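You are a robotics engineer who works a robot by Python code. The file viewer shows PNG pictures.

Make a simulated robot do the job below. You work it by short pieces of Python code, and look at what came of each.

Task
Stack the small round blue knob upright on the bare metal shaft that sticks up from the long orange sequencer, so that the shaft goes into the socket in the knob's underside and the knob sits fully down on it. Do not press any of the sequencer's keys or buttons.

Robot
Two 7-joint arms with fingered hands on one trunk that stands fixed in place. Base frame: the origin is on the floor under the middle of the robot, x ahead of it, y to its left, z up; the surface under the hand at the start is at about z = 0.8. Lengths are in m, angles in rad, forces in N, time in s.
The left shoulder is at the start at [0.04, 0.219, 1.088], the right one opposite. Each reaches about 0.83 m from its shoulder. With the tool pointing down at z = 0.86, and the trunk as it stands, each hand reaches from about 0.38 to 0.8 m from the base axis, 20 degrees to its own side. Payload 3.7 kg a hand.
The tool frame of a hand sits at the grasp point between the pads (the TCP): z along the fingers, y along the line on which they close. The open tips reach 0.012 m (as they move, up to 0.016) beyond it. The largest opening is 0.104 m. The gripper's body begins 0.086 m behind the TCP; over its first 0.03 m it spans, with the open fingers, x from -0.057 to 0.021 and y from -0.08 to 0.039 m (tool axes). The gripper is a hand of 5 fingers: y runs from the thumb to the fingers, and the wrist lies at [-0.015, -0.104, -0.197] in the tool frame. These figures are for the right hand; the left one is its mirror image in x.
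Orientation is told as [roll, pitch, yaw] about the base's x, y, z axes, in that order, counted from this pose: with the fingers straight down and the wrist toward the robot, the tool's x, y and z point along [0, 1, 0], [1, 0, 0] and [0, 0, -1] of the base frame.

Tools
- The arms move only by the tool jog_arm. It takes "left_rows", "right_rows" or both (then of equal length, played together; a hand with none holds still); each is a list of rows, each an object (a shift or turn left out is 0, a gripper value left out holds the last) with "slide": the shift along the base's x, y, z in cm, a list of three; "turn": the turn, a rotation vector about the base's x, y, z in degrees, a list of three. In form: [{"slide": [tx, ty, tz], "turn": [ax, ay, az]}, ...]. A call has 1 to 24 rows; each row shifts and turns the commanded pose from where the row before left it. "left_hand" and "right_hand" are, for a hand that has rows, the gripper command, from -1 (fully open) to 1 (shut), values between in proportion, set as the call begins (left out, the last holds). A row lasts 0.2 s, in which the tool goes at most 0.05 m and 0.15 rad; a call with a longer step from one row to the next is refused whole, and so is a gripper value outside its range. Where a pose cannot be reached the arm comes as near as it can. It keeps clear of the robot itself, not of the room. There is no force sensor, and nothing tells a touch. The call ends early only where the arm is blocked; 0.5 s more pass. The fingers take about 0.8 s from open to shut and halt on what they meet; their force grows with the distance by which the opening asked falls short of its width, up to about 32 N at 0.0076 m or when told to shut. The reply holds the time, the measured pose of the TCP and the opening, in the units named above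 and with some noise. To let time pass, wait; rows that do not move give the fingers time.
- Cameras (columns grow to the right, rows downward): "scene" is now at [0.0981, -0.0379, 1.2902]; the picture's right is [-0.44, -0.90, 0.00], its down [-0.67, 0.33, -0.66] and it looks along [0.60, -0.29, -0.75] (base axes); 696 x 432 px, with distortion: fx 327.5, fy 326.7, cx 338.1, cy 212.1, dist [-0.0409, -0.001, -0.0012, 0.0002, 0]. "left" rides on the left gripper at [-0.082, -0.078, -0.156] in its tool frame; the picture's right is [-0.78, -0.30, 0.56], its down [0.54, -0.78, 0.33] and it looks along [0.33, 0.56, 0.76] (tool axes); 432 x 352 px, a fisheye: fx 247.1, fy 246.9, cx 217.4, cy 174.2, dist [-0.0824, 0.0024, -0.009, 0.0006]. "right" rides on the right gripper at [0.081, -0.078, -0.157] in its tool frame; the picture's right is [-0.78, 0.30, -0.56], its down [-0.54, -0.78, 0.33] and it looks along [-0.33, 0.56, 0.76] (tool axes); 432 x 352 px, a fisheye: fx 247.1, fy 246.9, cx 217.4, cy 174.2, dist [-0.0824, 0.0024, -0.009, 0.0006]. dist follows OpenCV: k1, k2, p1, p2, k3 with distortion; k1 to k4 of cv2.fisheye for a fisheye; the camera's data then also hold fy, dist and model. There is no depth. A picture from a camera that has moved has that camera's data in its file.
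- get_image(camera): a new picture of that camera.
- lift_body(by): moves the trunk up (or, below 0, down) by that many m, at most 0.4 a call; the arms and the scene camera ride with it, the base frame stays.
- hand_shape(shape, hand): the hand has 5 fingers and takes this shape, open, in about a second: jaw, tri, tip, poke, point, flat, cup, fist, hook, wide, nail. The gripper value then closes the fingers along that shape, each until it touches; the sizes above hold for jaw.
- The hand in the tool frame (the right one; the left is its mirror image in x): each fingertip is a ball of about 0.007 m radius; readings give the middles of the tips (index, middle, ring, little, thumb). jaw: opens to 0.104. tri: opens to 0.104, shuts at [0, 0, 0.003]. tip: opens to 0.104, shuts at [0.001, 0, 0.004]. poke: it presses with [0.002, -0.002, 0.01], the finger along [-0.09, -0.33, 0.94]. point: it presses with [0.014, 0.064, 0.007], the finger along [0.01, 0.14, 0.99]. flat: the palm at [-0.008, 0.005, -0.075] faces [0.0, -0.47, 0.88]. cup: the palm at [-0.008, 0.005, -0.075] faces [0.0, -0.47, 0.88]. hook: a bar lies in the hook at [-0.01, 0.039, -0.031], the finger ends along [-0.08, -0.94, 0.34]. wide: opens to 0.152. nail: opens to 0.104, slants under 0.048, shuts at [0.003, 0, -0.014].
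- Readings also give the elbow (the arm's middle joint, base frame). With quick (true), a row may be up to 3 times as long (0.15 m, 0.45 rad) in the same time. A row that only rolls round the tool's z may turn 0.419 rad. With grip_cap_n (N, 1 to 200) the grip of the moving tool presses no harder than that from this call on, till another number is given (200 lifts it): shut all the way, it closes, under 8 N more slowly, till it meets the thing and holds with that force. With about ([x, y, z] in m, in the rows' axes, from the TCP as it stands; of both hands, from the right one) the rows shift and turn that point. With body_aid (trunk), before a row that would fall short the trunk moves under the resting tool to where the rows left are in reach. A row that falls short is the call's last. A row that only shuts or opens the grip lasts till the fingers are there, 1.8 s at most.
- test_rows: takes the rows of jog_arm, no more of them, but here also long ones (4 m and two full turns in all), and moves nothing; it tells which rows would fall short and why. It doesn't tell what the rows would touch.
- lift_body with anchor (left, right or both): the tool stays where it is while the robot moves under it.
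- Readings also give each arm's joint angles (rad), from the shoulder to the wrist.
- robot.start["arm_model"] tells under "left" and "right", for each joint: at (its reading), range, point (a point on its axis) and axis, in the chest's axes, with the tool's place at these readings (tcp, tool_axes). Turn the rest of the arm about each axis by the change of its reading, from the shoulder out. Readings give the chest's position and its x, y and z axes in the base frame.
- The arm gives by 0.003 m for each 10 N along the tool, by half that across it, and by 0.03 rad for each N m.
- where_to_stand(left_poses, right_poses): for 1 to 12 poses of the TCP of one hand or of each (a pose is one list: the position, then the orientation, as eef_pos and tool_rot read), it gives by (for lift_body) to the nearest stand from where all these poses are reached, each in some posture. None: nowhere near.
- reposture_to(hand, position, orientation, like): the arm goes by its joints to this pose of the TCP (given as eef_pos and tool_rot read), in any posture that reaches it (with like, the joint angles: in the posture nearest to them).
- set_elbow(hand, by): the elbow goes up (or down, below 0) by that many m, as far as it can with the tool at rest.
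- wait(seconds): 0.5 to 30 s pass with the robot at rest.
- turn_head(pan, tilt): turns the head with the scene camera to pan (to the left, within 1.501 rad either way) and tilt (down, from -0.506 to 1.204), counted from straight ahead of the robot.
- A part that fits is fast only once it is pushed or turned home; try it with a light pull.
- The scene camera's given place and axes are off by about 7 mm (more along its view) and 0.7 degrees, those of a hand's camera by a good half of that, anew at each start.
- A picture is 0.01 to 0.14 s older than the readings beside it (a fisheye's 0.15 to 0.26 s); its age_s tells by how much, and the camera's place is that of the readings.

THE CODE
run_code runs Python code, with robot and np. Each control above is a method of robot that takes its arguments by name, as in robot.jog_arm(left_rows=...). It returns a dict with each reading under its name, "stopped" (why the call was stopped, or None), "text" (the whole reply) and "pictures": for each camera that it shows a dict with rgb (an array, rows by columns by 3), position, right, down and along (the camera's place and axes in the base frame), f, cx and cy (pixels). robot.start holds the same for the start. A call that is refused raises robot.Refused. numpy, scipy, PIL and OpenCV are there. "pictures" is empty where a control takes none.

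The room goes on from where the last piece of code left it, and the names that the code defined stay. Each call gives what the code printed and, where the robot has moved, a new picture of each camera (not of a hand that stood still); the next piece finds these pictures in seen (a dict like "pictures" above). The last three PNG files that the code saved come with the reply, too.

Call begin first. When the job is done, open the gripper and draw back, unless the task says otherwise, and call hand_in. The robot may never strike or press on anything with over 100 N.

Request:
begin()

```text
The code runs in /workdir/runs/start0.
time: 0.0
left_eef_pos: [0.515, 0.1287, 1.0259]
left_tool_rot: [0.0, 0.002, 0.0]
left_opening: 0.1036
left_shape: jaw
left_fingertips: [[-0.0066, 0.0579, 0.0025], [0.0113, 0.0585, 0.0044], [0.0274, 0.0594, -0.0008], [0.0432, 0.0566, -0.0188], [0.0002, -0.0589, 0.0018]]
left_joint angles: [1.361, 0.499, -0.815, 1.848, 0.89, -1.941, 0.927]
left_elbow: [0.3201, 0.3569, 1.0431]
right_eef_pos: [0.492, -0.2913, 1.0549]
right_tool_rot: [0.0, 0.002, -0.001]
right_opening: 0.1036
right_shape: jaw
right_fingertips: [[0.0062, 0.0581, 0.0024], [-0.0117, 0.0593, 0.0045], [-0.0282, 0.059, 0.0002], [-0.0429, 0.0573, -0.0194], [0.0004, -0.0593, 0.0023]]
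right_joint angles: [1.292, 0.892, -0.585, 1.876, 1.101, -1.878, 0.634]
right_elbow: [0.2447, -0.4592, 1.0485]
trunk travel left (down, up): [-0.325, 0.146]
chest position: [0.0022, -0.0019, 1.0877]
chest axes: [[1.0, -0.0002, -0.0021], [0.0002, 1.0, 0.0008], [0.0021, -0.0008, 1.0]]
head pan, tilt: [-0.456, 0.843]
at 0 s; pictures: scene, right, left
```

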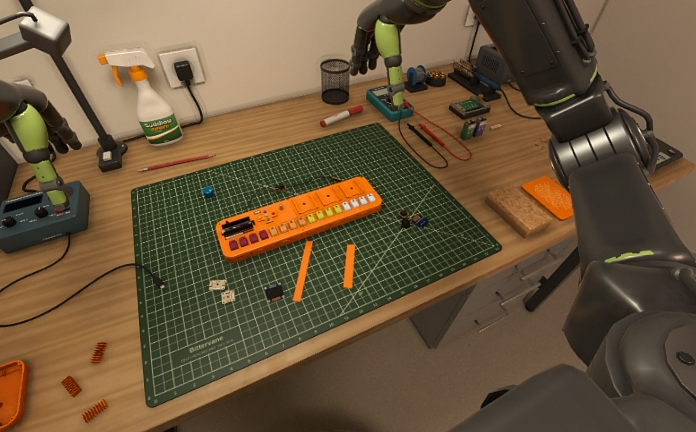

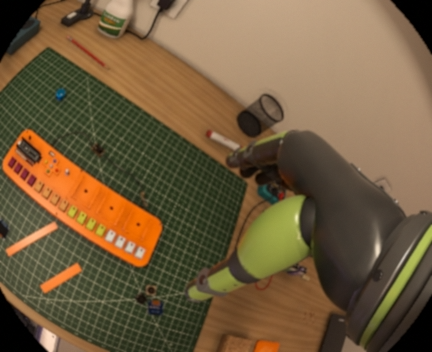

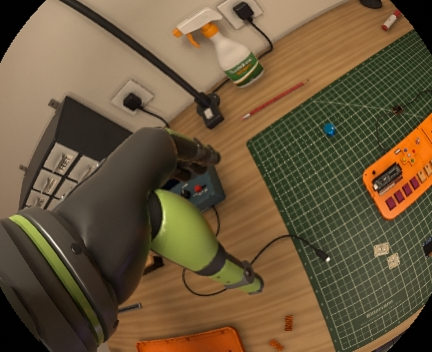

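```python
from PIL import Image
import cv2, json
print(robot.start.keys())
for k,v in robot.start['pictures'].items():
    print(k,{a:b for a,b in v.items() if a!='rgb'})
print(robot.start['arm_model'])
def crop(rgb,box,s,name):
    im=Image.fromarray(np.asarray(rgb)).crop(box)
    im=im.resize((im.width*s,im.height*s),Image.BICUBIC); im.save(name)
P=robot.start['pictures']
crop(P['scene']['rgb'],(180,150,440,290),5,'a.png')
crop(P['right']['rgb'],(0,70,200,290),5,'b.png')
crop(P['left']['rgb'],(300,90,432,230),6,'c.png')
```

```text
dict_keys(['stopped', 'text', 'time', 'left_eef_pos', 'left_tool_rot', 'left_opening', 'left_shape', 'left_fingertips', 'left_joint angles', 'left_elbow', 'right_eef_pos', 'right_tool_rot', 'right_opening', 'right_shape', 'right_fingertips', 'right_joint angles', 'right_elbow', 'trunk travel left (down, up)', 'chest position', 'chest axes', 'head pan, tilt', 'pictures', 'arm_model'])
scene {'position': array([ 0.0981, -0.0379,  1.2902]), 'right': array([-4.397e-01, -8.981e-01,  2.000e-04]), 'down': array([-0.6721,  0.3289, -0.6634]), 'along': array([ 0.5958, -0.2919, -0.7483]), 'f': 327.5, 'cx': 338.1, 'cy': 212.1, 'fy': 326.7, 'dist': array([-0.0409, -0.001 , -0.0012,  0.0002,  0.    ]), 'model': 'radial', 'age_s': 0.035}
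right {'position': array([ 0.414 , -0.2114,  1.2111]), 'right': array([ 0.2976, -0.7777,  0.5536]), 'down': array([-0.7769, -0.5344, -0.3329]), 'along': array([ 0.5548, -0.3311, -0.7633]), 'f': 247.1, 'cx': 217.4, 'cy': 174.2, 'fy': 246.9, 'dist': array([-0.0824,  0.0024, -0.009 ,  0.0006]), 'model': 'fisheye', 'age_s': 0.157}
left {'position': array([0.4375, 0.0475, 1.1833]), 'right': array([-0.2985, -0.7756, -0.5563]), 'down': array([-0.7772,  0.5358, -0.3301]), 'along': array([ 0.5541,  0.3338, -0.7626]), 'f': 247.1, 'cx': 217.4, 'cy': 174.2, 'fy': 246.9, 'dist': array([-0.0824,  0.0024, -0.009 ,  0.0006]), 'model': 'fisheye', 'age_s': 0.232}
{'left': {'at': [1.36188, 0.49847, -0.81455, 1.84883, 0.89047, -1.94116, 0.92712], 'range': [[-1.15192, 2.96706], [-0.40143, 2.56563], [-2.56563, 2.56563], [0.03491, 2.51327], [-2.86234, 2.86234], [-2.00713, 2.00713], [-3.00197, 3.00197]], 'point': [[0.0377, 0.1515, 0.0006], [0.0377, 0.22, 0.0005], [0.1195, 0.2655, -0.0167], [0.32, 0.3588, -0.0448], [0.3605, 0.2947, 0.0137], [0.4056, 0.1463, 0.1386], [0.4389, 0.1463, 0.0948]], 'axis': [[0.0, -1.0, 0.0008], [0.2054, 0.0008, 0.9787], [-0.8596, -0.4779, 0.1808], [0.1716, -0.6033, -0.7789], [-0.2268, 0.7452, -0.6271], [-0.6373, -0.6005, -0.4829], [-0.6044, 0.0007, 0.7967]], 'slides': [False, False, False, False, False, False, False], 'tcp': [0.5107, 0.1311, -0.0583], 'tool_axes': [[0.0002, 1.0, -0.0008], [1.0, -0.0002, 0.0032], [0.0032, -0.0008, -1.0]]}, 'right': {'at': [1.29154, 0.89134, -0.58469, 1.87675, 1.10165, -1.87745, 0.63425], 'range': [[-1.15192, 2.96706], [-0.40143, 2.56563], [-2.56563, 2.56563], [0.03491, 2.51327], [-2.86234, 2.86234], [-2.00713, 2.00713], [-3.00197, 3.00197]], 'point': [[0.0377, -0.1498, 0.0008], [0.0377, -0.2183, 0.0008], [0.0953, -0.2923, -0.0155], [0.2423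, -0.4581, -0.0398], [0.2979, -0.4179, 0.027], [0.3834, -0.3053, 0.1672], [0.4166, -0.3053, 0.1234]], 'axis': [[0.0, -1.0, 0.0008], [-0.2736, -0.0007, -0.9619], [0.6045, -0.778, -0.1713], [-0.473, -0.5235, 0.7087], [0.4292, 0.5655, 0.7042], [0.4725, -0.8051, 0.3585], [0.6042, -0.0002, -0.7968]], 'slides': [False, False, False, False, False, False, False], 'tcp': [0.4884, -0.2904, -0.0297], 'tool_axes': [[-0.0005, 1.0, -0.0006], [1.0, 0.0005, 0.003], [0.003, -0.0006, -1.0]]}}
at 0 s; pictures: a.png, b.png, c.png
```

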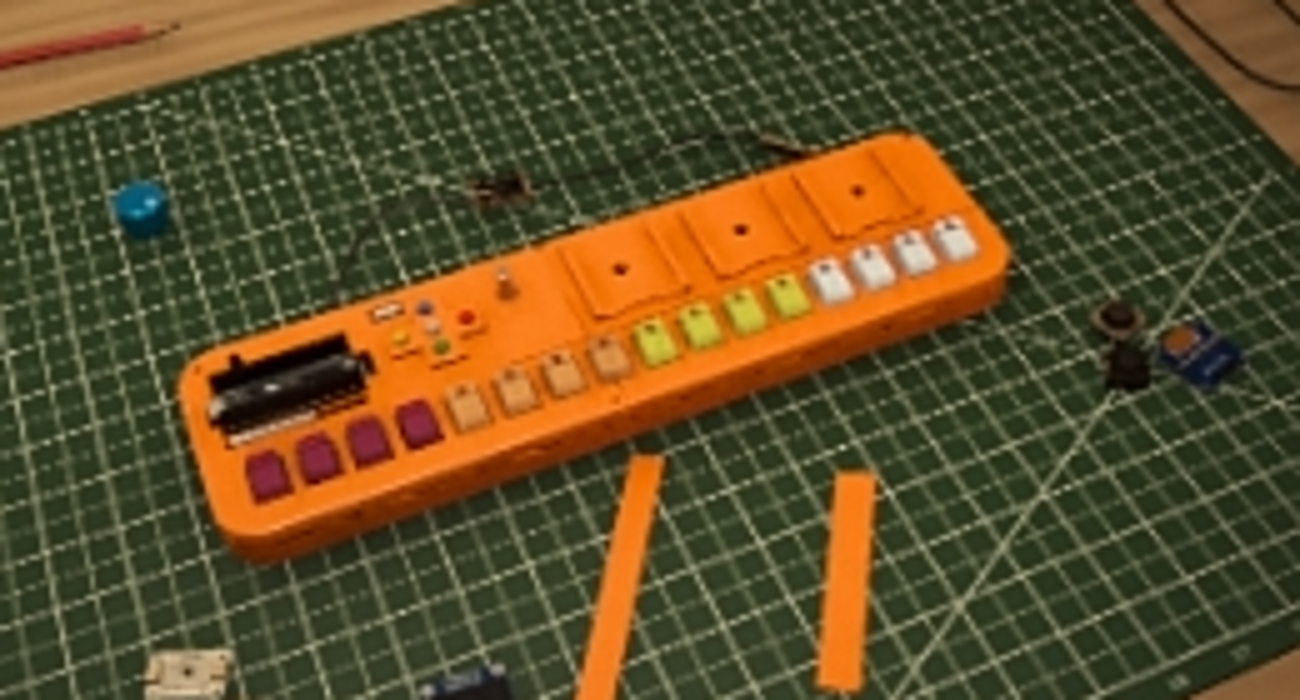

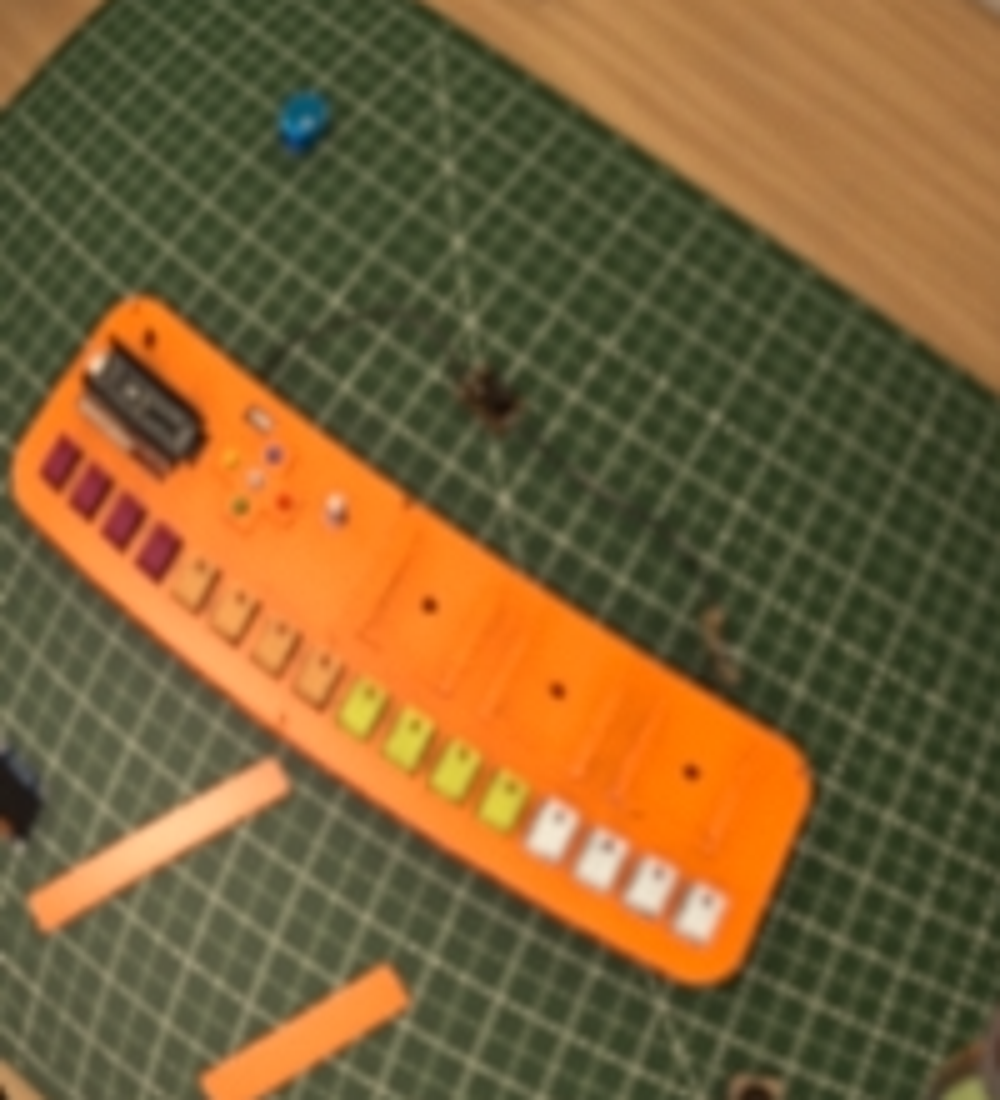

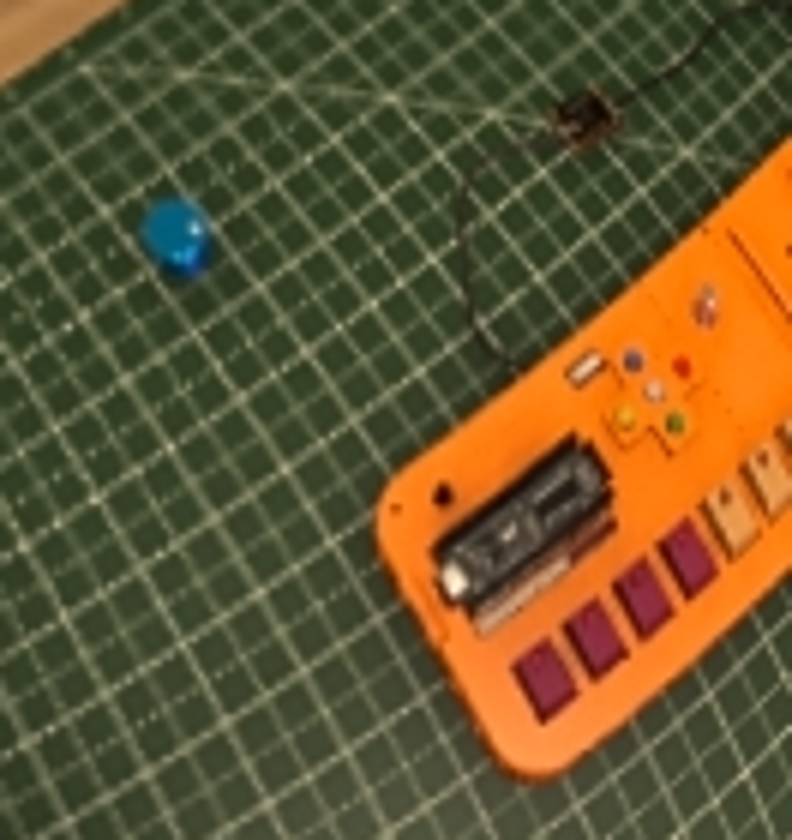

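```python
from scipy.spatial.transform import Rotation as Rot
from scipy.optimize import least_squares
np.set_printoptions(precision=4,suppress=True,linewidth=150)
def Kof(p): return np.array([[p['f'],0,p['cx']],[0,p.get('fy',p['f']),p['cy']],[0,0,1.]])
def Rcam(p):
    R=np.stack([p['right'],p['down'],p['along']],1).astype(float)
    u,s,vt=np.linalg.svd(R); return u@vt
def ray(p,uv):
    pt=np.array(uv,float).reshape(1,1,2)
    if p['model']=='fisheye': n=cv2.fisheye.undistortPoints(pt,Kof(p),np.array(p['dist'],float))
    else: n=cv2.undistortPoints(pt,Kof(p),np.array(p['dist'],float))
    d=Rcam(p)@np.array([n[0,0,0],n[0,0,1],1.]); return np.array(p['position'],float),d/np.linalg.norm(d)
def proj(p,X):
    X=np.atleast_2d(np.array(X,float)); c=(X-np.array(p['position']))@Rcam(p)
    if p['model']=='fisheye': uv,_=cv2.fisheye.projectPoints(c.reshape(-1,1,3),np.zeros(3),np.zeros(3),Kof(p),np.array(p['dist'],float))
    else: uv,_=cv2.projectPoints(c.reshape(-1,1,3),np.zeros(3),np.zeros(3),Kof(p),np.array(p['dist'],float))
    return uv.reshape(-1,2)
def tri(obs):
    A=np.zeros((3,3));b=np.zeros(3)
    for p,uv in obs:
        o,d=ray(p,uv);M=np.eye(3)-np.outer(d,d);A+=M;b+=M@o
    X=np.linalg.solve(A,b)
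    return X,[ (proj(p,X)[0]-np.array(uv)).round(1) for p,uv in obs]
def onz(p,uv,z):
    o,d=ray(p,uv); return o+d*(z-o[2])/d[2]
def c2p(box,s,xy): return (box[0]+(xy[0]+.5)/s-.5, box[1]+(xy[1]+.5)/s-.5)
S=lambda x,y:(P['scene'],c2p((180,150),5,(x,y)))
Rr=lambda x,y:(P['right'],c2p((0,70),5,(x,y)))
L=lambda x,y:(P['left'],c2p((300,90),6,(x,y)))
print('knob top',tri([S(141,199),Rr(305,114),L(174,229)]))
print('shaft base',tri([S(507,290),Rr(335,514),L(706,313)]))
print('red',tri([S(467,317),Rr(285,502),L(682,366)]))
print('green',tri([S(442,347),Rr(240,506),L(675,422)]))
print('hole1',tri([S(620,269),Rr(429,605)]))
print('hole3',tri([S(857,191),Rr(691,772)]))
print('mat corner',tri([(P['scene'],(131,189)),(P['right'],(48,47)),(P['left'],(247,142))]))
```

```text
knob top (array([ 0.6491, -0.0119,  0.8185]), [array([ 2. , -0.9]), array([-0.3, -0.5]), array([-1.1,  1.5])])
shaft base (array([ 0.5281, -0.1301,  0.8261]), [array([ 1.9, -1.4]), array([-0.5, -0.6]), array([-0.8,  1.9])])
red (array([ 0.5213, -0.1121,  0.8261]), [array([ 2.2, -1.4]), array([-0.4, -0.9]), array([-0.9,  2.2])])
green (array([ 0.5105, -0.0991,  0.8269]), [array([ 2.3, -1.5]), array([-0.3, -1.1]), array([-1. ,  2.5])])
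hole1 (array([ 0.5252, -0.1732,  0.8158]), [array([1. , 0.2]), array([-0.5, -1.1])])
hole3 (array([ 0.5255, -0.2792,  0.8139]), [array([0.9, 0. ]), array([-0.6, -0.9])])
mat corner (array([0.7346, 0.1347, 0.8071]), [array([ 4.2, -0.6]), array([-0.3, -0.5]), array([-2.6,  1.7])])
at 0 s; pictures: none, as the robot has not moved
```

```python
R0=np.array([[0,1,0],[1,0,0],[0,0,-1.]]).T
def Rof(rpy): return Rot.from_euler('xyz',rpy).as_matrix()@R0
def rpyof(R): return Rot.from_matrix(R@R0.T).as_euler('xyz')
state={'r':robot.start}
def upd(r):
    state['r']=r
    if r.get('stopped'): print('STOPPED',r['stopped'])
    return r
def pose(h):
    r=state['r']; return np.array(r[h+'_eef_pos'],float),Rof(r[h+'_tool_rot'])
def mkrows(dp,rv,step=0.03,astep=0.12,nmin=1):
    n=int(max(nmin,np.ceil(np.linalg.norm(dp)/step),np.ceil(np.linalg.norm(rv)/astep)))
    return [{'slide':list(map(float,np.array(dp)*100/n)),'turn':list(map(float,np.degrees(rv)/n))} for _ in range(n)]
def jog(h,rows,g=None,**kw):
    r=None
    for i in range(0,len(rows),24):
        a={h+'_rows':rows[i:i+24]}
        if g is not None: a[h+'_hand']=g
        r=upd(robot.jog_arm(**a,**kw))
        if r.get('stopped'): break
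    return r
def goto(h,pos=None,R=None,g=None,step=0.03,astep=0.12,**kw):
    p,Rc=pose(h)
    dp=np.zeros(3) if pos is None else np.array(pos)-p
    rv=np.zeros(3) if R is None else Rot.from_matrix(R@Rc.T).as_rotvec()
    return jog(h,mkrows(dp,rv,step,astep),g,**kw)
def show(h):
    r=state['r']; print(h,r[h+'_eef_pos'],r[h+'_tool_rot'],r[h+'_opening'],'elbow',r[h+'_elbow'],'q',r[h+'_joint angles'],'t',r['time'])
r=upd(robot.hand_shape(shape='tri',hand='right'))
print(r['text'])
for g in (0,0.4,0.6):
    r=jog('right',[{}]*4,g=g); print(g,r['right_opening'],r['right_fingertips'])
print(r.keys(), r['pictures'].keys())
r=jog('right',[{}]*4,g=0.2)
r=goto('left',[0.56,0.05,0.90]); show('left')
```

```text
time: 0.9
left_eef_pos: [0.5151, 0.1285, 1.0259]
left_tool_rot: [0.002, 0.002, 0.0]
left_opening: 0.1036
left_shape: jaw
left_fingertips: [[-0.0066, 0.0579, 0.0025], [0.0113, 0.0585, 0.0044], [0.0274, 0.0594, -0.0008], [0.0432, 0.0566, -0.0188], [0.0002, -0.0589, 0.0018]]
left_joint angles: [1.363, 0.497, -0.815, 1.847, 0.89, -1.943, 0.927]
left_elbow: [0.3201, 0.3569, 1.0431]
right_eef_pos: [0.4923, -0.2916, 1.0546]
right_tool_rot: [0.0, 0.002, -0.001]
right_opening: 0.102
right_shape: tri
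right_fingertips: [[0.0089, 0.0568, 0.0028], [-0.0093, 0.0586, 0.0038], [-0.0248, -0.0085, -0.0494], [-0.0367, -0.0086, -0.0561], [0.0004, -0.0593, 0.0023]]
right_joint angles: [1.292, 0.892, -0.585, 1.874, 1.101, -1.876, 0.634]
right_elbow: [0.2471, -0.457, 1.0437]
trunk travel left (down, up): [-0.325, 0.146]
chest position: [0.0021, -0.0019, 1.0877]
chest axes: [[1.0, 0.0, -0.0021], [0.0, 1.0, 0.0008], [0.0021, -0.0008, 1.0]]
head pan, tilt: [-0.456, 0.843]
0 0.0512 [[0.0082, 0.0331, 0.004], [-0.008, 0.0334, 0.0044], [-0.0246, -0.0077, -0.0549], [-0.036, -0.0074, -0.0625], [-0.0011, -0.0341, 0.0021]]
0.4 0.0286 [[0.0087, 0.0233, 0.0049], [-0.0091, 0.023, 0.0036], [-0.0246, -0.0077, -0.0549], [-0.0375, -0.0074, -0.0621], [-0.0003, -0.0238, 0.0031]]
0.6 0.0209 [[0.0094, 0.0182, 0.0032], [-0.0084, 0.0176, 0.0038], [-0.0246, -0.0077, -0.0549], [-0.0364, -0.0084, -0.0615], [-0.0003, -0.0173, 0.0031]]
dict_keys(['stopped', 'text', 'time', 'left_eef_pos', 'left_tool_rot', 'left_opening', 'left_shape', 'left_fingertips', 'left_joint angles', 'left_elbow', 'right_eef_pos', 'right_tool_rot', 'right_opening', 'right_shape', 'right_fingertips', 'right_joint angles', 'right_elbow', "right joints allow a turn about the tool's z of", 'trunk travel left (down, up)', 'chest position', 'chest axes', 'head pan, tilt', 'pictures']) dict_keys([])
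left [0.5587, 0.0514, 0.9009] [0.002, 0.002, 0.0] 0.1036 elbow [0.3317, 0.3155, 1.0037] q [1.262, 0.368, -1.124, 1.672, 0.707, -1.632, 1.063] t 9.9
at 10 s; pictures: scene, right, left
```

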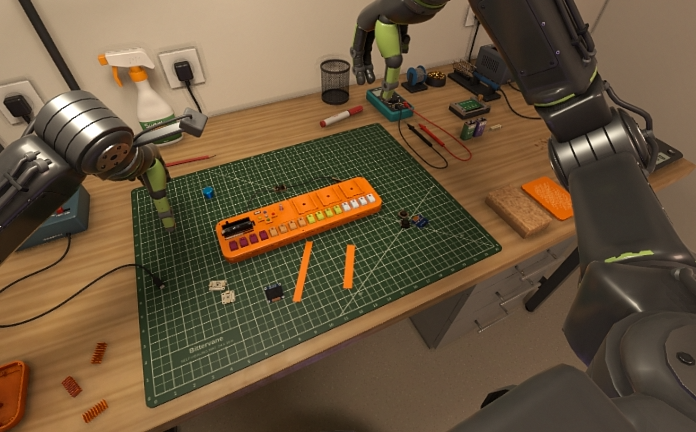

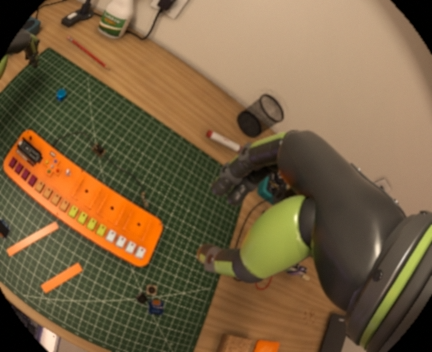

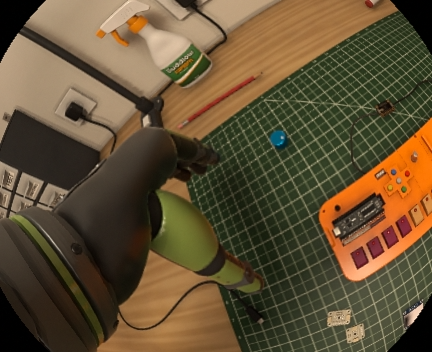

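```python
LOG=[]
def logpic(name,p,h=None):
    d=dict(p); d['cam']=name
    if name!='scene': d['tcp'],d['Rt']=pose(name)
    LOG.append(d); return len(LOG)-1
for k in P:
    d=dict(P[k]); d['cam']=k
    if k!='scene': d['tcp']=np.array(robot.start[k+'_eef_pos']); d['Rt']=Rof(robot.start[k+'_tool_rot'])
    LOG.append(d)
for k in seen: logpic(k,seen[k])
CAM={}
for h in ('left','right'):
    p=np.array(robot.start[h+'_eef_pos']);R=Rof(robot.start[h+'_tool_rot'])
    CAM[h]=(R.T@(P[h]['position']-p),R.T@Rcam(P[h])); print(h,CAM[h])
def fakecam(h,p,R):
    c=dict(P[h]); c['position']=p+R@CAM[h][0]; Rc=R@CAM[h][1]; c['right'],c['down'],c['along']=Rc.T; return c
shaft=np.array([0.528,-0.130,0.83]); knob=np.array([0.649,-0.012,0.81])
def viewpose(target,az,el,dist,rpy):
    c=target+dist*np.array([np.cos(np.radians(az))*np.cos(np.radians(el)),np.sin(np.radians(az))*np.cos(np.radians(el)),np.sin(np.radians(el))])
    R=Rof(np.radians(rpy)); p=c-R@CAM['left'][0]
    return p,R
for az,el,dist,rpy in [(135,28,0.16,(0,-40,-30)),(120,28,0.16,(0,-40,-45)),(100,28,0.16,(0,-40,-65)),(160,28,0.16,(0,-40,-5)),(135,25,0.15,(0,-48,-30))]:
    p,R=viewpose(shaft,az,el,dist,rpy)
    print(az,p,'wrist',p+R@[0.015,-0.104,-0.197],'thumb',p+R@[0,-0.06,0.01],proj(fakecam('left',p,R),shaft))
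    p0,Rc=pose('left')
    rows=mkrows(p-p0,Rot.from_matrix(R@Rc.T).as_rotvec(),0.05,0.15)
    print(robot.test_rows(left_rows=rows)['text'])
```

```text
left (array([-0.0812, -0.0778, -0.1572]), array([[-0.7756,  0.5358,  0.3338],
       [-0.2973, -0.7765,  0.5556],
       [ 0.5569,  0.3316,  0.7615]]))
right (array([ 0.0798, -0.0784, -0.156 ]), array([[-0.7774, -0.5351, -0.3305],
       [ 0.2973, -0.7757,  0.5566],
       [-0.5543,  0.3345,  0.7622]]))
135 [ 0.6079 -0.0401  0.8347] wrist [0.4367 0.076  0.9187] thumb [ 0.5736 -0.0204  0.7884] [[365.1113 150.1209]]
every row is in reach
left fingertips at the last pose, as now bent (base frame): [[0.645, -0.068, 0.87], [0.655, -0.054, 0.87], [0.662, -0.039, 0.874], [0.657, -0.018, 0.887], [0.57, -0.018, 0.796]]
120 [ 0.6284 -0.0639  0.8347] wrist [0.4931 0.0926 0.9187] thumb [ 0.6004 -0.0359  0.7884] [[365.1113 150.1209]]
every row is in reach
left fingertips at the last pose, as now bent (base frame): [[0.657, -0.101, 0.87], [0.67, -0.09, 0.87], [0.681, -0.076, 0.873], [0.682, -0.056, 0.886], [0.598, -0.033, 0.795]]
100 [ 0.645  -0.1022  0.8347] wrist [0.5714 0.0911 0.9187] thumb [ 0.6283 -0.0664  0.7884] [[365.1113 150.1209]]
every row is in reach
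left fingertips at the last pose, as now bent (base frame): [[0.659, -0.147, 0.87], [0.675, -0.141, 0.87], [0.69, -0.132, 0.873], [0.698, -0.113, 0.886], [0.627, -0.062, 0.795]]
160 [ 0.5624 -0.0148  0.8347] wrist [0.3582 0.0181 0.9187] thumb [ 0.523  -0.0114  0.7884] [[365.1113 150.1209]]
every row is in reach
left fingertips at the last pose, as now bent (base frame): [[0.608, -0.024, 0.87], [0.611, -0.007, 0.87], [0.611, 0.01, 0.874], [0.597, 0.026, 0.887], [0.519, -0.01, 0.796]]
135 [ 0.6188 -0.048   0.846 ] wrist [0.4392 0.073  0.9005] thumb [ 0.5904 -0.0317  0.7947] [[376.7708 167.2453]]
every row is in reach
left fingertips at the last pose, as now bent (base frame): [[0.652, -0.073, 0.888], [0.661, -0.059, 0.888], [0.668, -0.044, 0.891], [0.661, -0.022, 0.902], [0.586, -0.029, 0.802]]
at 10 s; pictures: scene
```

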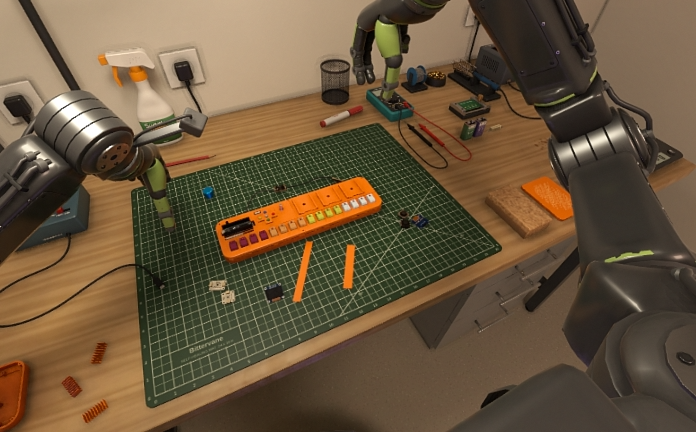

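```python
r=upd(robot.hand_shape(shape='fist',hand='left'))
import itertools
AM=robot.start['arm_model']
def fk(h,q,allpts=False):
    m=AM[h]; R=np.eye(3); t=np.zeros(3); pts=[]
    for i in range(7):
        a=np.array(m['axis'][i]); a/=np.linalg.norm(a); p=np.array(m['point'][i])
        pts.append(R@p+t)
        Ri=Rot.from_rotvec(a*(q[i]-m['at'][i])).as_matrix()
        t=t+R@(p-Ri@p); R=R@Ri
    C=np.array(state['r']['chest axes']).T; c=np.array(state['r']['chest position'])
    out=(c+C@(R@np.array(m['tcp'])+t), C@R@np.array(m['tool_axes']).T)
    if allpts: return out+(np.array([c+C@x for x in pts]),)
    return out
def ik(h,p,R,q0=None):
    q0=np.array(state['r'][h+'_joint angles']) if q0 is None else np.array(q0)
    rg=np.array(AM[h]['range'])
    def f(q):
        a,b=fk(h,q); return np.r_[(a-p)*10,Rot.from_matrix(b@R.T).as_rotvec(),0.01*(q-q0)]
    s=least_squares(f,np.clip(q0,rg[:,0]+.06,rg[:,1]-.06),bounds=(rg[:,0]+.05,rg[:,1]-.05))
    return s.x,np.linalg.norm(s.fun[:6])
fistpts=np.array(list(itertools.product([-0.028,0.058],[-0.052,0.041],[-0.129,-0.012])))
def Ryrp(y,r,p): return Rot.from_euler('ZXY',[y,r,p],degrees=True).as_matrix()@R0
def campos(target,az,el,dist): return target+dist*np.array([np.cos(np.radians(az))*np.cos(np.radians(el)),np.sin(np.radians(az))*np.cos(np.radians(el)),np.sin(np.radians(el))])
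for az in (135,110,165):
  for (dy,ro,pi) in [(15,25,-50),(10,35,-50),(20,30,-55),(20,45,-55),(25,20,-55)]:
    R=Ryrp(az-180+dy,ro,pi); c=campos(shaft,az,24,0.14); p=c-R@CAM['left'][0]
    pts=p+fistpts@R.T; q,e=ik('left',p,R)
    print(az,(dy,ro,pi),p,'low',pts[:,2].min().round(3),'wrist',p+R@[0.015,-0.104,-0.197],'gap',np.linalg.norm((pts-shaft)[:,:2],axis=1).min().round(3),proj(fakecam('left',p,R),shaft).round(),round(e,3),q.round(1))
```

```text
135 (15, 25, -50) [ 0.6308 -0.0459  0.8837] low 0.843 wrist [0.439  0.0576 0.9326] gap 0.057 [[390. 121.]] 0.0 [ 1.   0.4 -1.3  1.6 -0.4 -0.6  1. ]
135 (10, 35, -50) [ 0.629  -0.0634  0.8996] low 0.857 wrist [0.4422 0.0495 0.9466] gap 0.037 [[382. 117.]] 0.0 [ 1.1  0.4 -1.4  1.6 -0.4 -0.6  0.9]
135 (20, 30, -55) [ 0.6301 -0.0371  0.9046] low 0.86 wrist [0.4294 0.0554 0.9362] gap 0.057 [[408. 111.]] 0.0 [ 1.1  0.4 -1.5  1.6 -0.5 -0.8  1.1]
135 (20, 45, -55) [ 0.6269 -0.0439  0.9257] low 0.881 wrist [0.4228 0.0413 0.9559] gap 0.038 [[396.  78.]] 0.0 [ 1.2  0.4 -1.6  1.7 -0.4 -0.8  0.9]
135 (25, 20, -55) [ 0.6297 -0.0187  0.8899] low 0.847 wrist [0.4236 0.0612 0.9211] gap 0.08 [[420. 120.]] 0.0 [ 1.1  0.4 -1.5  1.6 -0.6 -0.9  1.3]
110 (15, 25, -50) [ 0.6567 -0.0972  0.8837] low 0.843 wrist [0.5267 0.0776 0.9326] gap 0.057 [[390. 121.]] 0.0 [ 1.2  0.3 -1.4  1.2  0.2  0.1  0.5]
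110 (10, 35, -50) [ 0.6477 -0.1123  0.8996] low 0.857 wrist [0.5261 0.069  0.9466] gap 0.037 [[382. 117.]] 0.0 [ 1.2  0.3 -1.4  1.2  0.1  0.1  0.5]
110 (20, 30, -55) [ 0.6597 -0.089   0.9046] low 0.86 wrist [0.517  0.0798 0.9362] gap 0.057 [[408. 111.]] 0.0 [ 1.1  0.3 -1.2  1.3  0.1  0.   0.4]
110 (20, 45, -55) [ 0.6541 -0.0938  0.9257] low 0.881 wrist [0.505  0.0697 0.9559] gap 0.038 [[396.  78.]] 0.0 [ 1.1  0.3 -1.2  1.3 -0.1 -0.   0.4]
110 (25, 20, -55) [ 0.6672 -0.0721  0.8899] low 0.847 wrist [0.5142 0.0874 0.9211] gap 0.08 [[420. 120.]] 0.0 [ 1.   0.3 -1.1  1.3  0.1 -0.   0.5]
165 (15, 25, -50) [ 0.5749 -0.0058  0.8837] low 0.843 wrist [ 0.3572 -0.012   0.9326] gap 0.057 [[390. 121.]] 0.0 [ 1.2  0.2 -1.7  1.8 -0.3 -1.6  1.3]
165 (10, 35, -50) [ 0.5822 -0.0218  0.8996] low 0.857 wrist [ 0.3639 -0.0174  0.9466] gap 0.037 [[382. 117.]] 0.0 [ 1.3  0.2 -1.7  1.7 -0.3 -1.5  1.1]
165 (20, 30, -55) [0.57   0.0014 0.9046] low 0.86 wrist [ 0.3499 -0.0187  0.9362] gap 0.057 [[408. 111.]] 0.0 [ 1.3  0.2 -1.8  1.8 -0.3 -1.7  1.2]
165 (20, 45, -55) [ 0.5706 -0.006   0.9257] low 0.881 wrist [ 0.3512 -0.0342  0.9559] gap 0.038 [[396.  78.]] 0.0 [ 1.4  0.2 -1.8  1.8 -0.2 -1.7  1. ]
165 (25, 20, -55) [0.5604 0.0173 0.8899] low 0.847 wrist [ 0.342  -0.0166  0.9211] gap 0.08 [[420. 120.]] 0.0 [ 1.2  0.2 -1.8  1.8 -0.4 -1.8  1.4]
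at 12 s; pictures: scene, left
```

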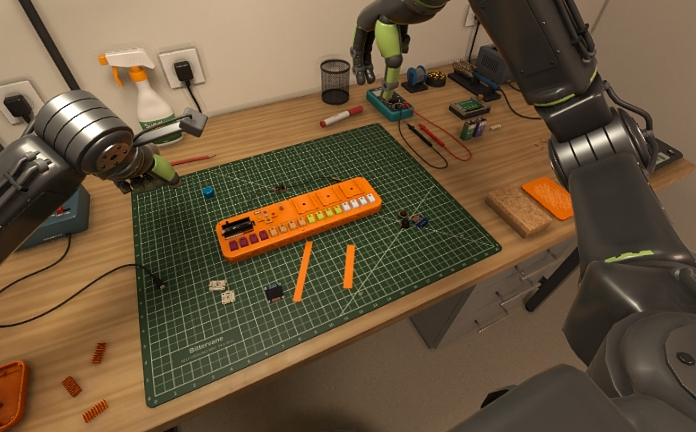

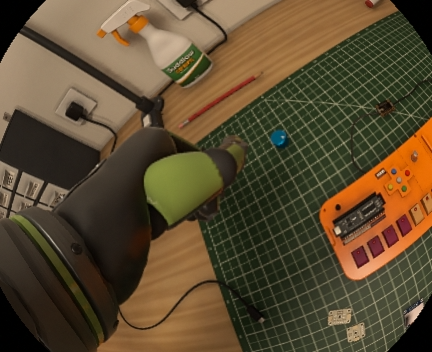

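```python
def obs_pose(target,az,el,dist,dy=12,ro=32,pi=-50):
    R=Ryrp(az-180+dy,ro,pi); c=campos(np.array(target),az,el,dist); return c-R@CAM['left'][0],R
def grab(cam):
    r=robot.get_image(camera=cam)
    if 'left_eef_pos' in r: state['r']=r
    p=r['pictures'][cam]; return logpic(cam,p)
p,R=obs_pose(shaft,135,26,0.145)
goto('left',[0.58,0.03,0.96]); 
goto('left',p+[0,0,0.05],R); show('left')
goto('left',p,R); show('left'); print(p,rpyof(R))
robot.wait(seconds=0.5)
i1=grab('left'); print(i1)
def zoom(i,X,half=40,s=10,name='a.png',marks=()):
    p=LOG[i]; u,v=proj(p,X)[0]; box=(int(u)-half,int(v)-half,int(u)+half,int(v)+half)
    im=Image.fromarray(np.asarray(p['rgb'])).crop(box).resize((2*half*s,2*half*s),Image.BICUBIC)
    if len(marks):
        a=np.array(im)
        for m in proj(p,marks):
            cv2.circle(a,(int(round((m[0]-box[0]+.5)*s-.5)),int(round((m[1]-box[1]+.5)*s-.5))),1,(255,255,255),-1)
        im=Image.fromarray(a)
    if name: im.save(name)
    print('zoom',i,box,s); return im
zoom(i1,shaft)
```

```text
left [0.6284, -0.052, 0.9516] [0.77, -0.708, -1.144] 0.0 elbow [0.3195, 0.3237, 0.9794] q [1.203, 0.408, -1.367, 1.682, -0.157, -0.682, 0.824] t 15.4
left [0.6269, -0.0551, 0.9006] [0.769, -0.711, -1.142] 0.0 elbow [0.3051, 0.3202, 0.948] q [1.07, 0.384, -1.349, 1.62, -0.335, -0.627, 0.89] t 16.4
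[ 0.6283 -0.0545  0.9014] [ 0.7713 -0.7071 -1.1392]
6
zoom 6 (348, 83, 428, 163) 10
at 17 s; pictures: scene, left, a.png
```

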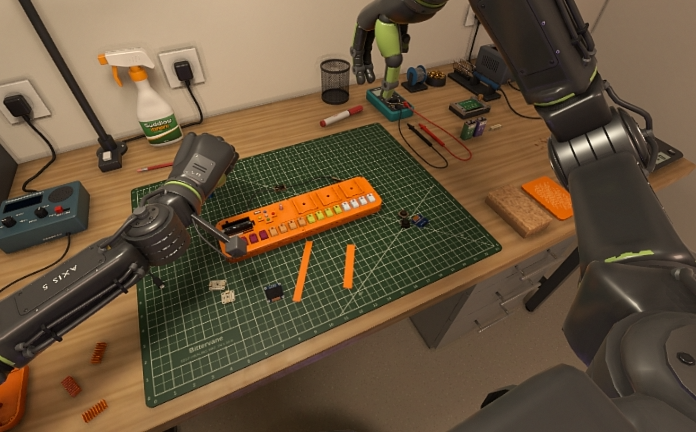

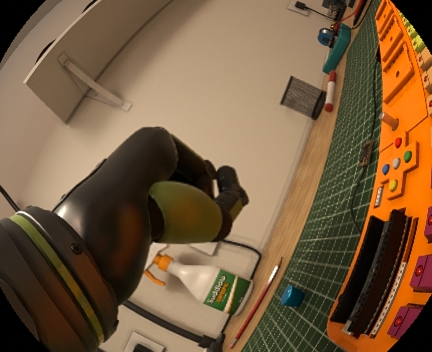

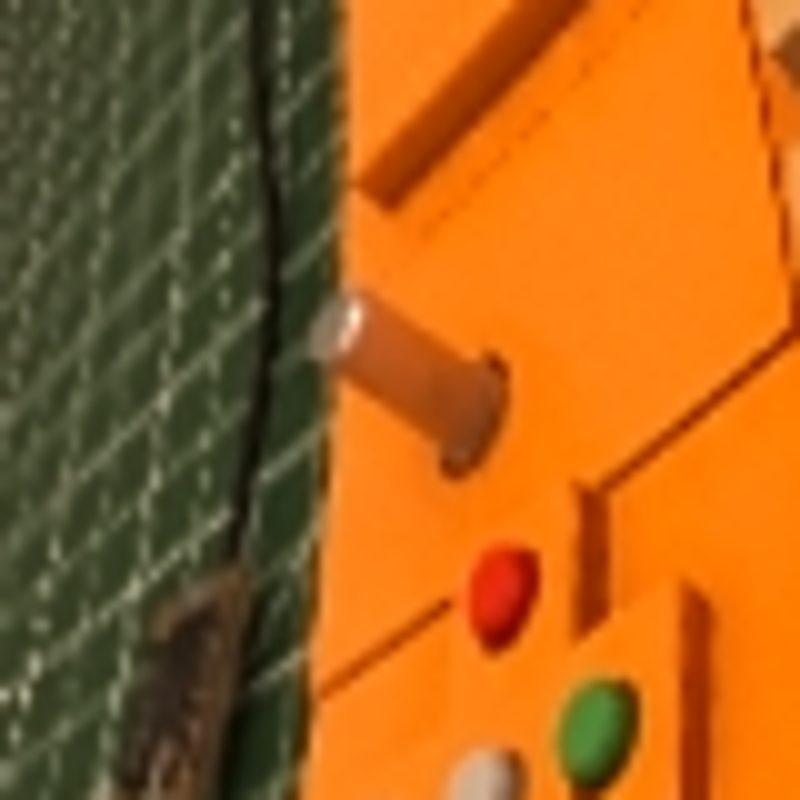

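```python
from PIL import ImageDraw
def vframe(p,X):
    o=np.array(p['position'],float); f=np.array(X)-o; D=np.linalg.norm(f); f/=D
    rt=np.cross(f,[0,0,1.]); rt/=np.linalg.norm(rt); dn=np.cross(f,rt); return o,f,rt,dn,D
def rect(i,X,half=0.025,N=600,marks=(),ticks=True,gamma=1.0):
    p=LOG[i] if isinstance(i,(int,np.integer)) else i
    o,f,rt,dn,D=vframe(p,X); g=(np.arange(N)-N/2)*2*half/N
    G=np.array(X)+g[None,:,None]*rt+g[:,None,None]*dn
    uv=proj(p,G.reshape(-1,3)).reshape(N,N,2).astype(np.float32)
    a=cv2.remap(np.asarray(p['rgb']),uv[...,0],uv[...,1],cv2.INTER_CUBIC)
    if gamma!=1: a=(255*(a/255.)**gamma).astype(np.uint8)
    a=np.ascontiguousarray(a)
    for m in marks:
        d=np.array(m)-o; d=d*D/(d@f); x=N/2+(d@rt)*N/2/half; y=N/2+(d@dn)*N/2/half
        cv2.circle(a,(int(round(x)),int(round(y))),1,(255,255,255),-1)
    if ticks:
        for k in range(0,N,50):
            cv2.line(a,(k,0),(k,10 if k%100==0 else 5),(255,255,255),1); cv2.line(a,(0,k),(10 if k%100==0 else 5,k),(255,255,255),1)
    return a
def unrect(i,X,xy,half=0.025,N=600):
    p=LOG[i]; o,f,rt,dn,D=vframe(p,X)
    return (p,proj(p,np.array(X)+(xy[0]-N/2)*2*half/N*rt+(xy[1]-N/2)*2*half/N*dn)[0])
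def save(ims,name): Image.fromarray(np.hstack(ims)).save(name)
p,R=obs_pose(shaft,100,28,0.145); goto('left',p,R); robot.wait(seconds=0.5); i2=grab('left'); show('left')
p,R=obs_pose(shaft,135,30,0.145); goto('left',p,R)
p,R=obs_pose(shaft,170,30,0.145); goto('left',p,R); robot.wait(seconds=0.5); i3=grab('left'); show('left')
print(i2,i3)
save([rect(i,shaft) for i in (i2,i1,i3)],'a.png')
save([rect(i,knob) for i in (i2,i1,i3)],'b.png')
```

```text
left [0.6563, -0.1285, 0.9047] [0.775, -0.704, -1.744] 0.0 elbow [0.3365, 0.2641, 0.9853] q [1.227, 0.194, -1.374, 0.988, -0.267, 0.379, 0.895] t 18.5
left [0.57, -0.0103, 0.9112] [0.78, -0.707, -0.536] 0.0 elbow [0.3049, 0.2577, 0.9164] q [0.977, 0.185, -1.354, 1.77, -0.517, -1.536, 0.822] t 22.5
7 8
at 23 s; pictures: scene, left, a.png, b.png
```

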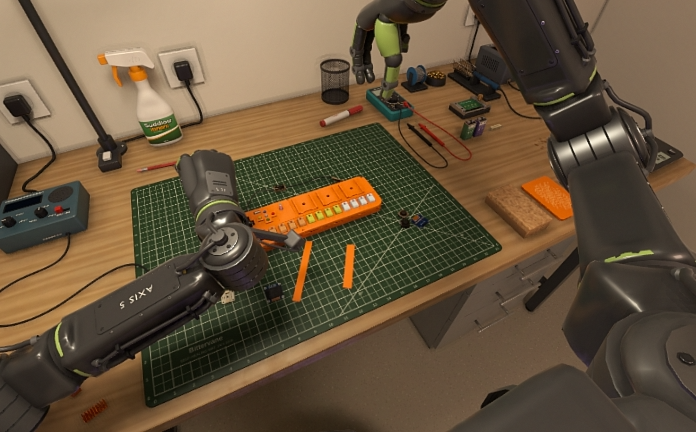

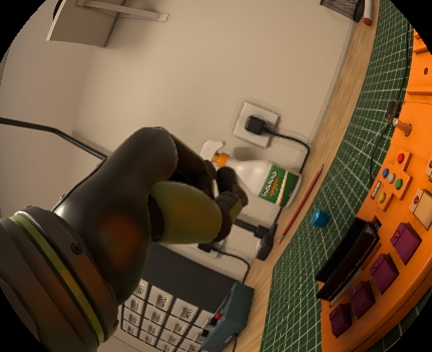

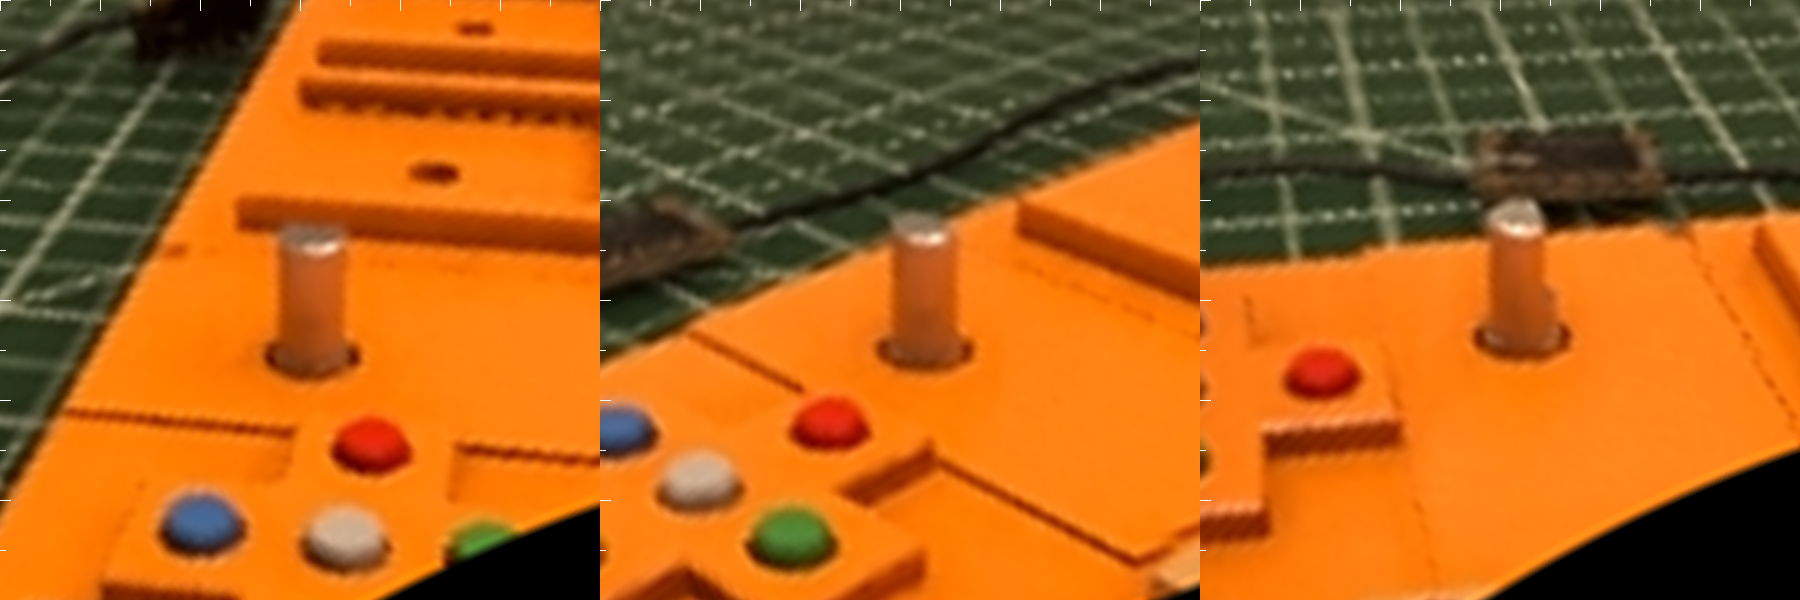

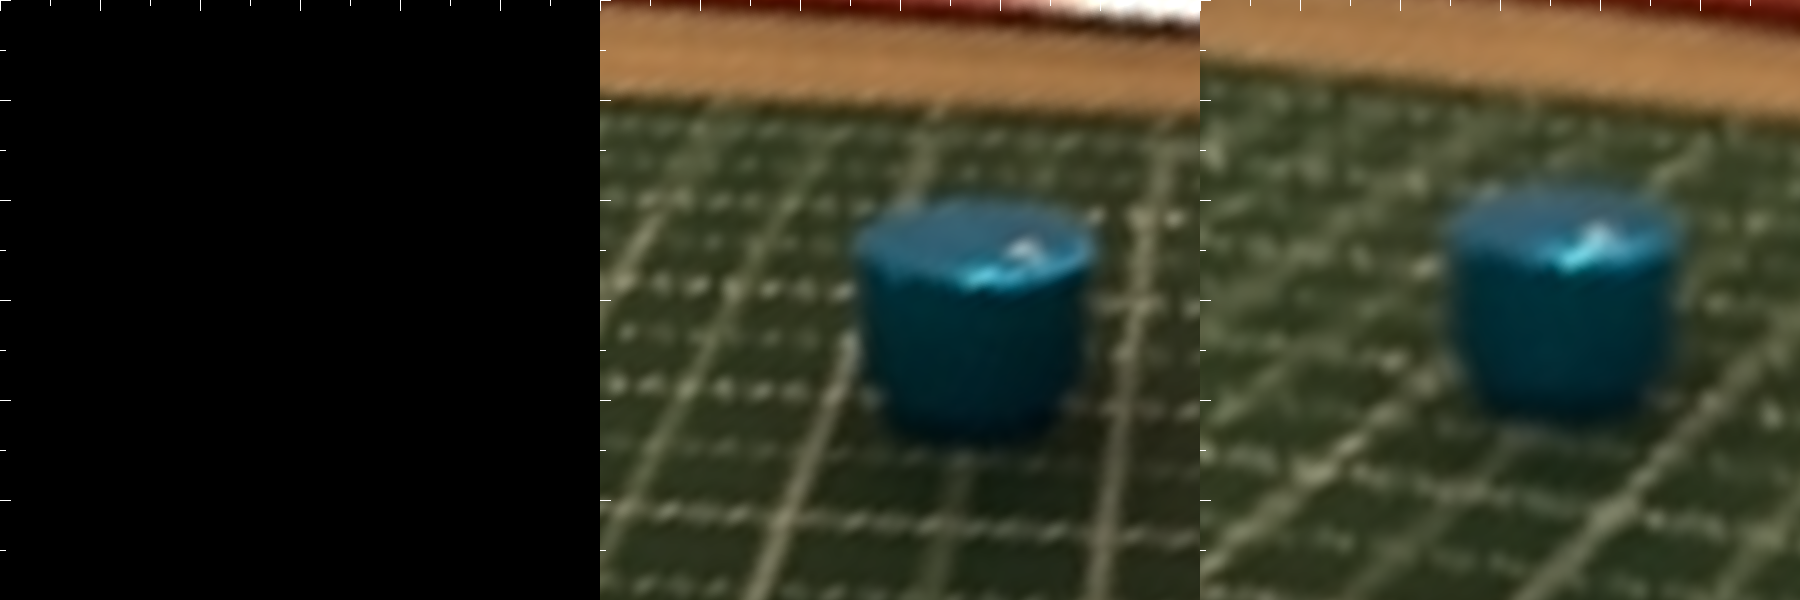

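```python
# left: back out to the left and up, then look at the knob from nearer
goto('left',[0.57,0.06,0.95])
p,R=obs_pose(knob,185,30,0.16); print(p)
goto('left',p+[0,0,0.03],R); goto('left',p,R); robot.wait(seconds=0.5); i4=grab('left'); show('left')
Rg=Rof([0,0,np.radians(20)])
p0,Rc=pose('right')
print(robot.test_rows(right_rows=mkrows(np.array([0.649,-0.012,0.81])-p0,Rot.from_matrix(Rg@Rc.T).as_rotvec(),0.05,0.15))['text'])
goto('right',[0.55,-0.19,0.93],Rg); robot.wait(seconds=0.5); i5=grab('right'); show('right')
print(i4,i5)
save([rect(i4,knob),rect(i5,knob),rect(i5,shaft)],'a.png')
```

```text
[0.6474 0.1126 0.8979]
left [0.647, 0.1128, 0.8975] [0.763, -0.712, -0.259] 0.0 elbow [0.3023, 0.2989, 0.9273] q [1.002, 0.311, -1.257, 1.569, -0.489, -1.475, 0.913] t 26.0
every row is in reach
right fingertips at the last pose, as now bent (base frame): [[0.67, 0.006, 0.806], [0.676, -0.009, 0.806], [0.649, -0.037, 0.866], [0.652, -0.048, 0.871], [0.62, -0.021, 0.807]]
right [0.5493, -0.1891, 0.9268] [0.0, 0.002, 0.35] 0.0401 elbow [0.2674, -0.4189, 0.9876] q [1.107, 0.719, -0.777, 1.773, 1.0, -1.501, 0.424] t 28.2
9 10
at 29 s; pictures: scene, right, left, a.png
```

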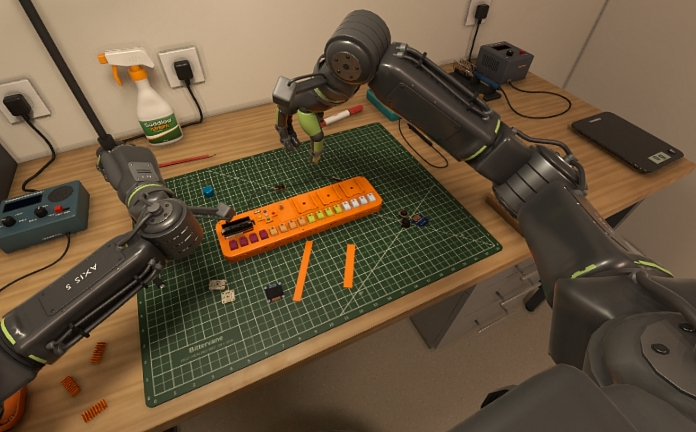

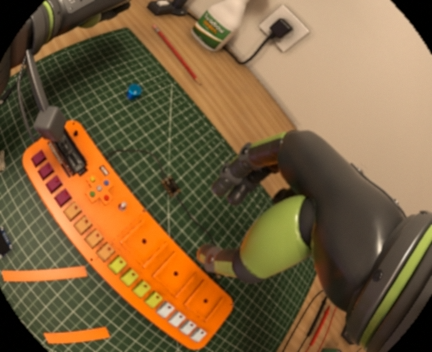

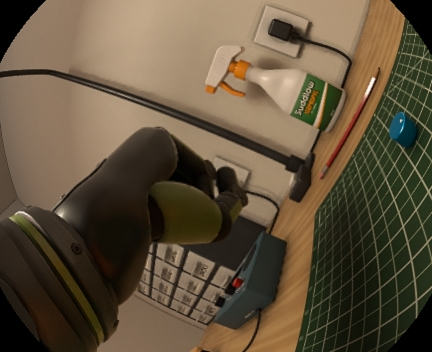

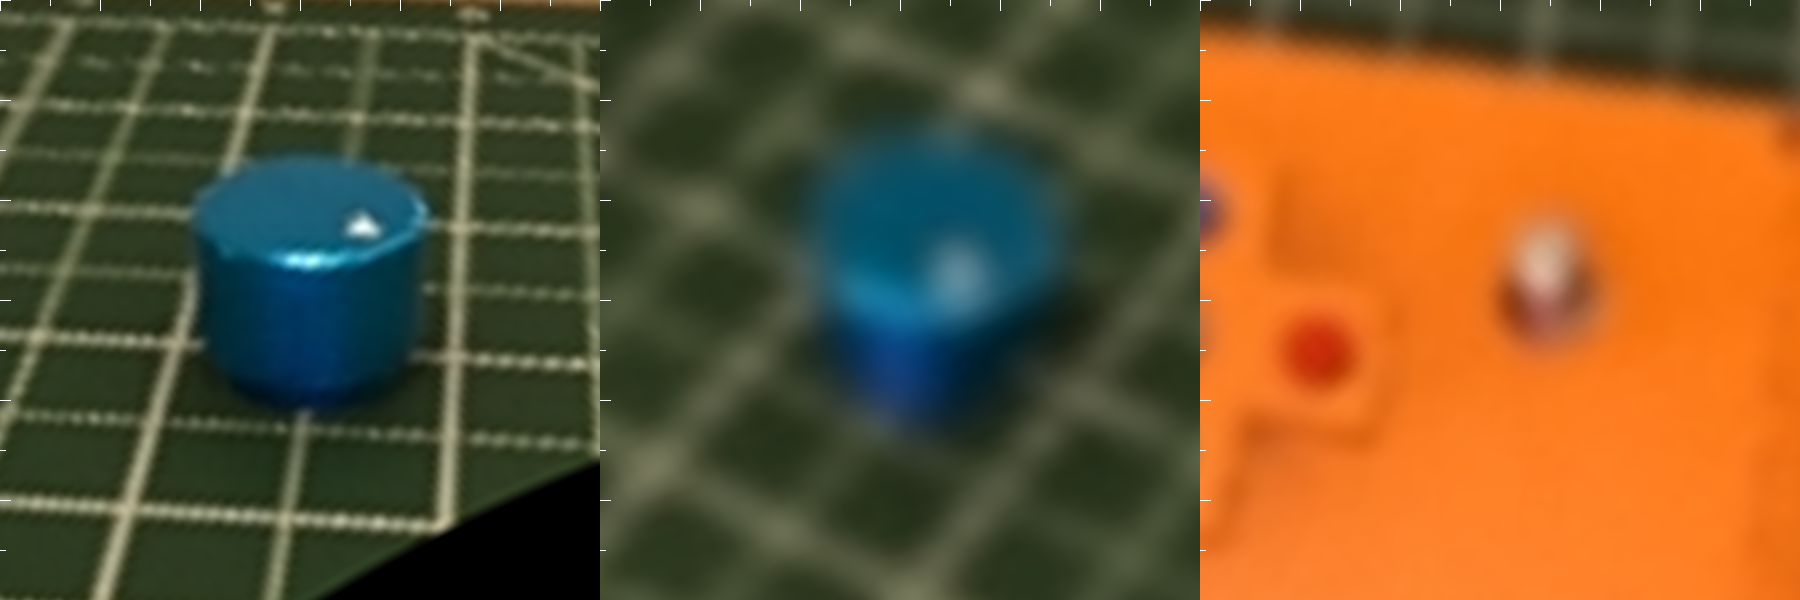

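```python
def blob(i,X,score,half=0.007,N=70,it=3):
    X=np.array(X,float); p=LOG[i]
    uv=proj(p,X)[0]; H,W=np.asarray(p['rgb']).shape[:2]
    o,f,rt,dn,D=vframe(p,X)
    if f@p['along']<0.4 or not(6<uv[0]<W-6 and 6<uv[1]<H-6): return None
    for _ in range(it):
        a=rect(i,X,half,N,ticks=False).astype(float); s=score(a)
        if s.max()<=0: return None
        w=np.clip(s-0.5*s.max(),0,None)
        n,lab=cv2.connectedComponents((w>0).astype(np.uint8)); k=lab[np.unravel_index(w.argmax(),w.shape)]; w=w*(lab==k)
        yy,xx=np.mgrid[:N,:N]; cx=(w*xx).sum()/w.sum(); cy=(w*yy).sum()/w.sum()
        o,f,rt,dn,D=vframe(p,X); X=X+(cx-N/2)*2*half/N*rt+(cy-N/2)*2*half/N*dn
    return proj(p,X)[0],X
sc={'red':lambda a:(115-a[...,1])*(a[...,0]>150),'green':lambda a:(a[...,1]-a[...,0]+90)*(a[...,1]>90),'blue':lambda a:a[...,2]-a[...,0]+120,'dot':lambda a:a[...,0]-30}
X0={'red':[0.5225,-0.1125,0.8265],'green':[0.5105,-0.0995,0.8265],'blue':[0.535,-0.1005,0.8265],'dot':[0.646,-0.017,0.8175]}
OBS={}
tiles=[]
ids=[0,1,2,5,6,7,8,9,10]
for k in X0:
    row=[]
    for i in ids:
        b=blob(i,X0[k],sc[k],half=0.0065)
        if b is None: row.append(np.zeros((160,160,3),np.uint8)); continue
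        OBS[(k,i)]=b[0]; row.append(rect(i,X0[k],0.015,160,marks=[b[1]],ticks=False))
    tiles.append(np.hstack(row))
Image.fromarray(np.vstack(tiles)).save('a.png'); print([LOG[i]['cam'] for i in ids])
```

```text
['scene', 'right', 'left', 'left', 'left', 'left', 'left', 'left', 'right']
at 29 s; pictures: a.png
```

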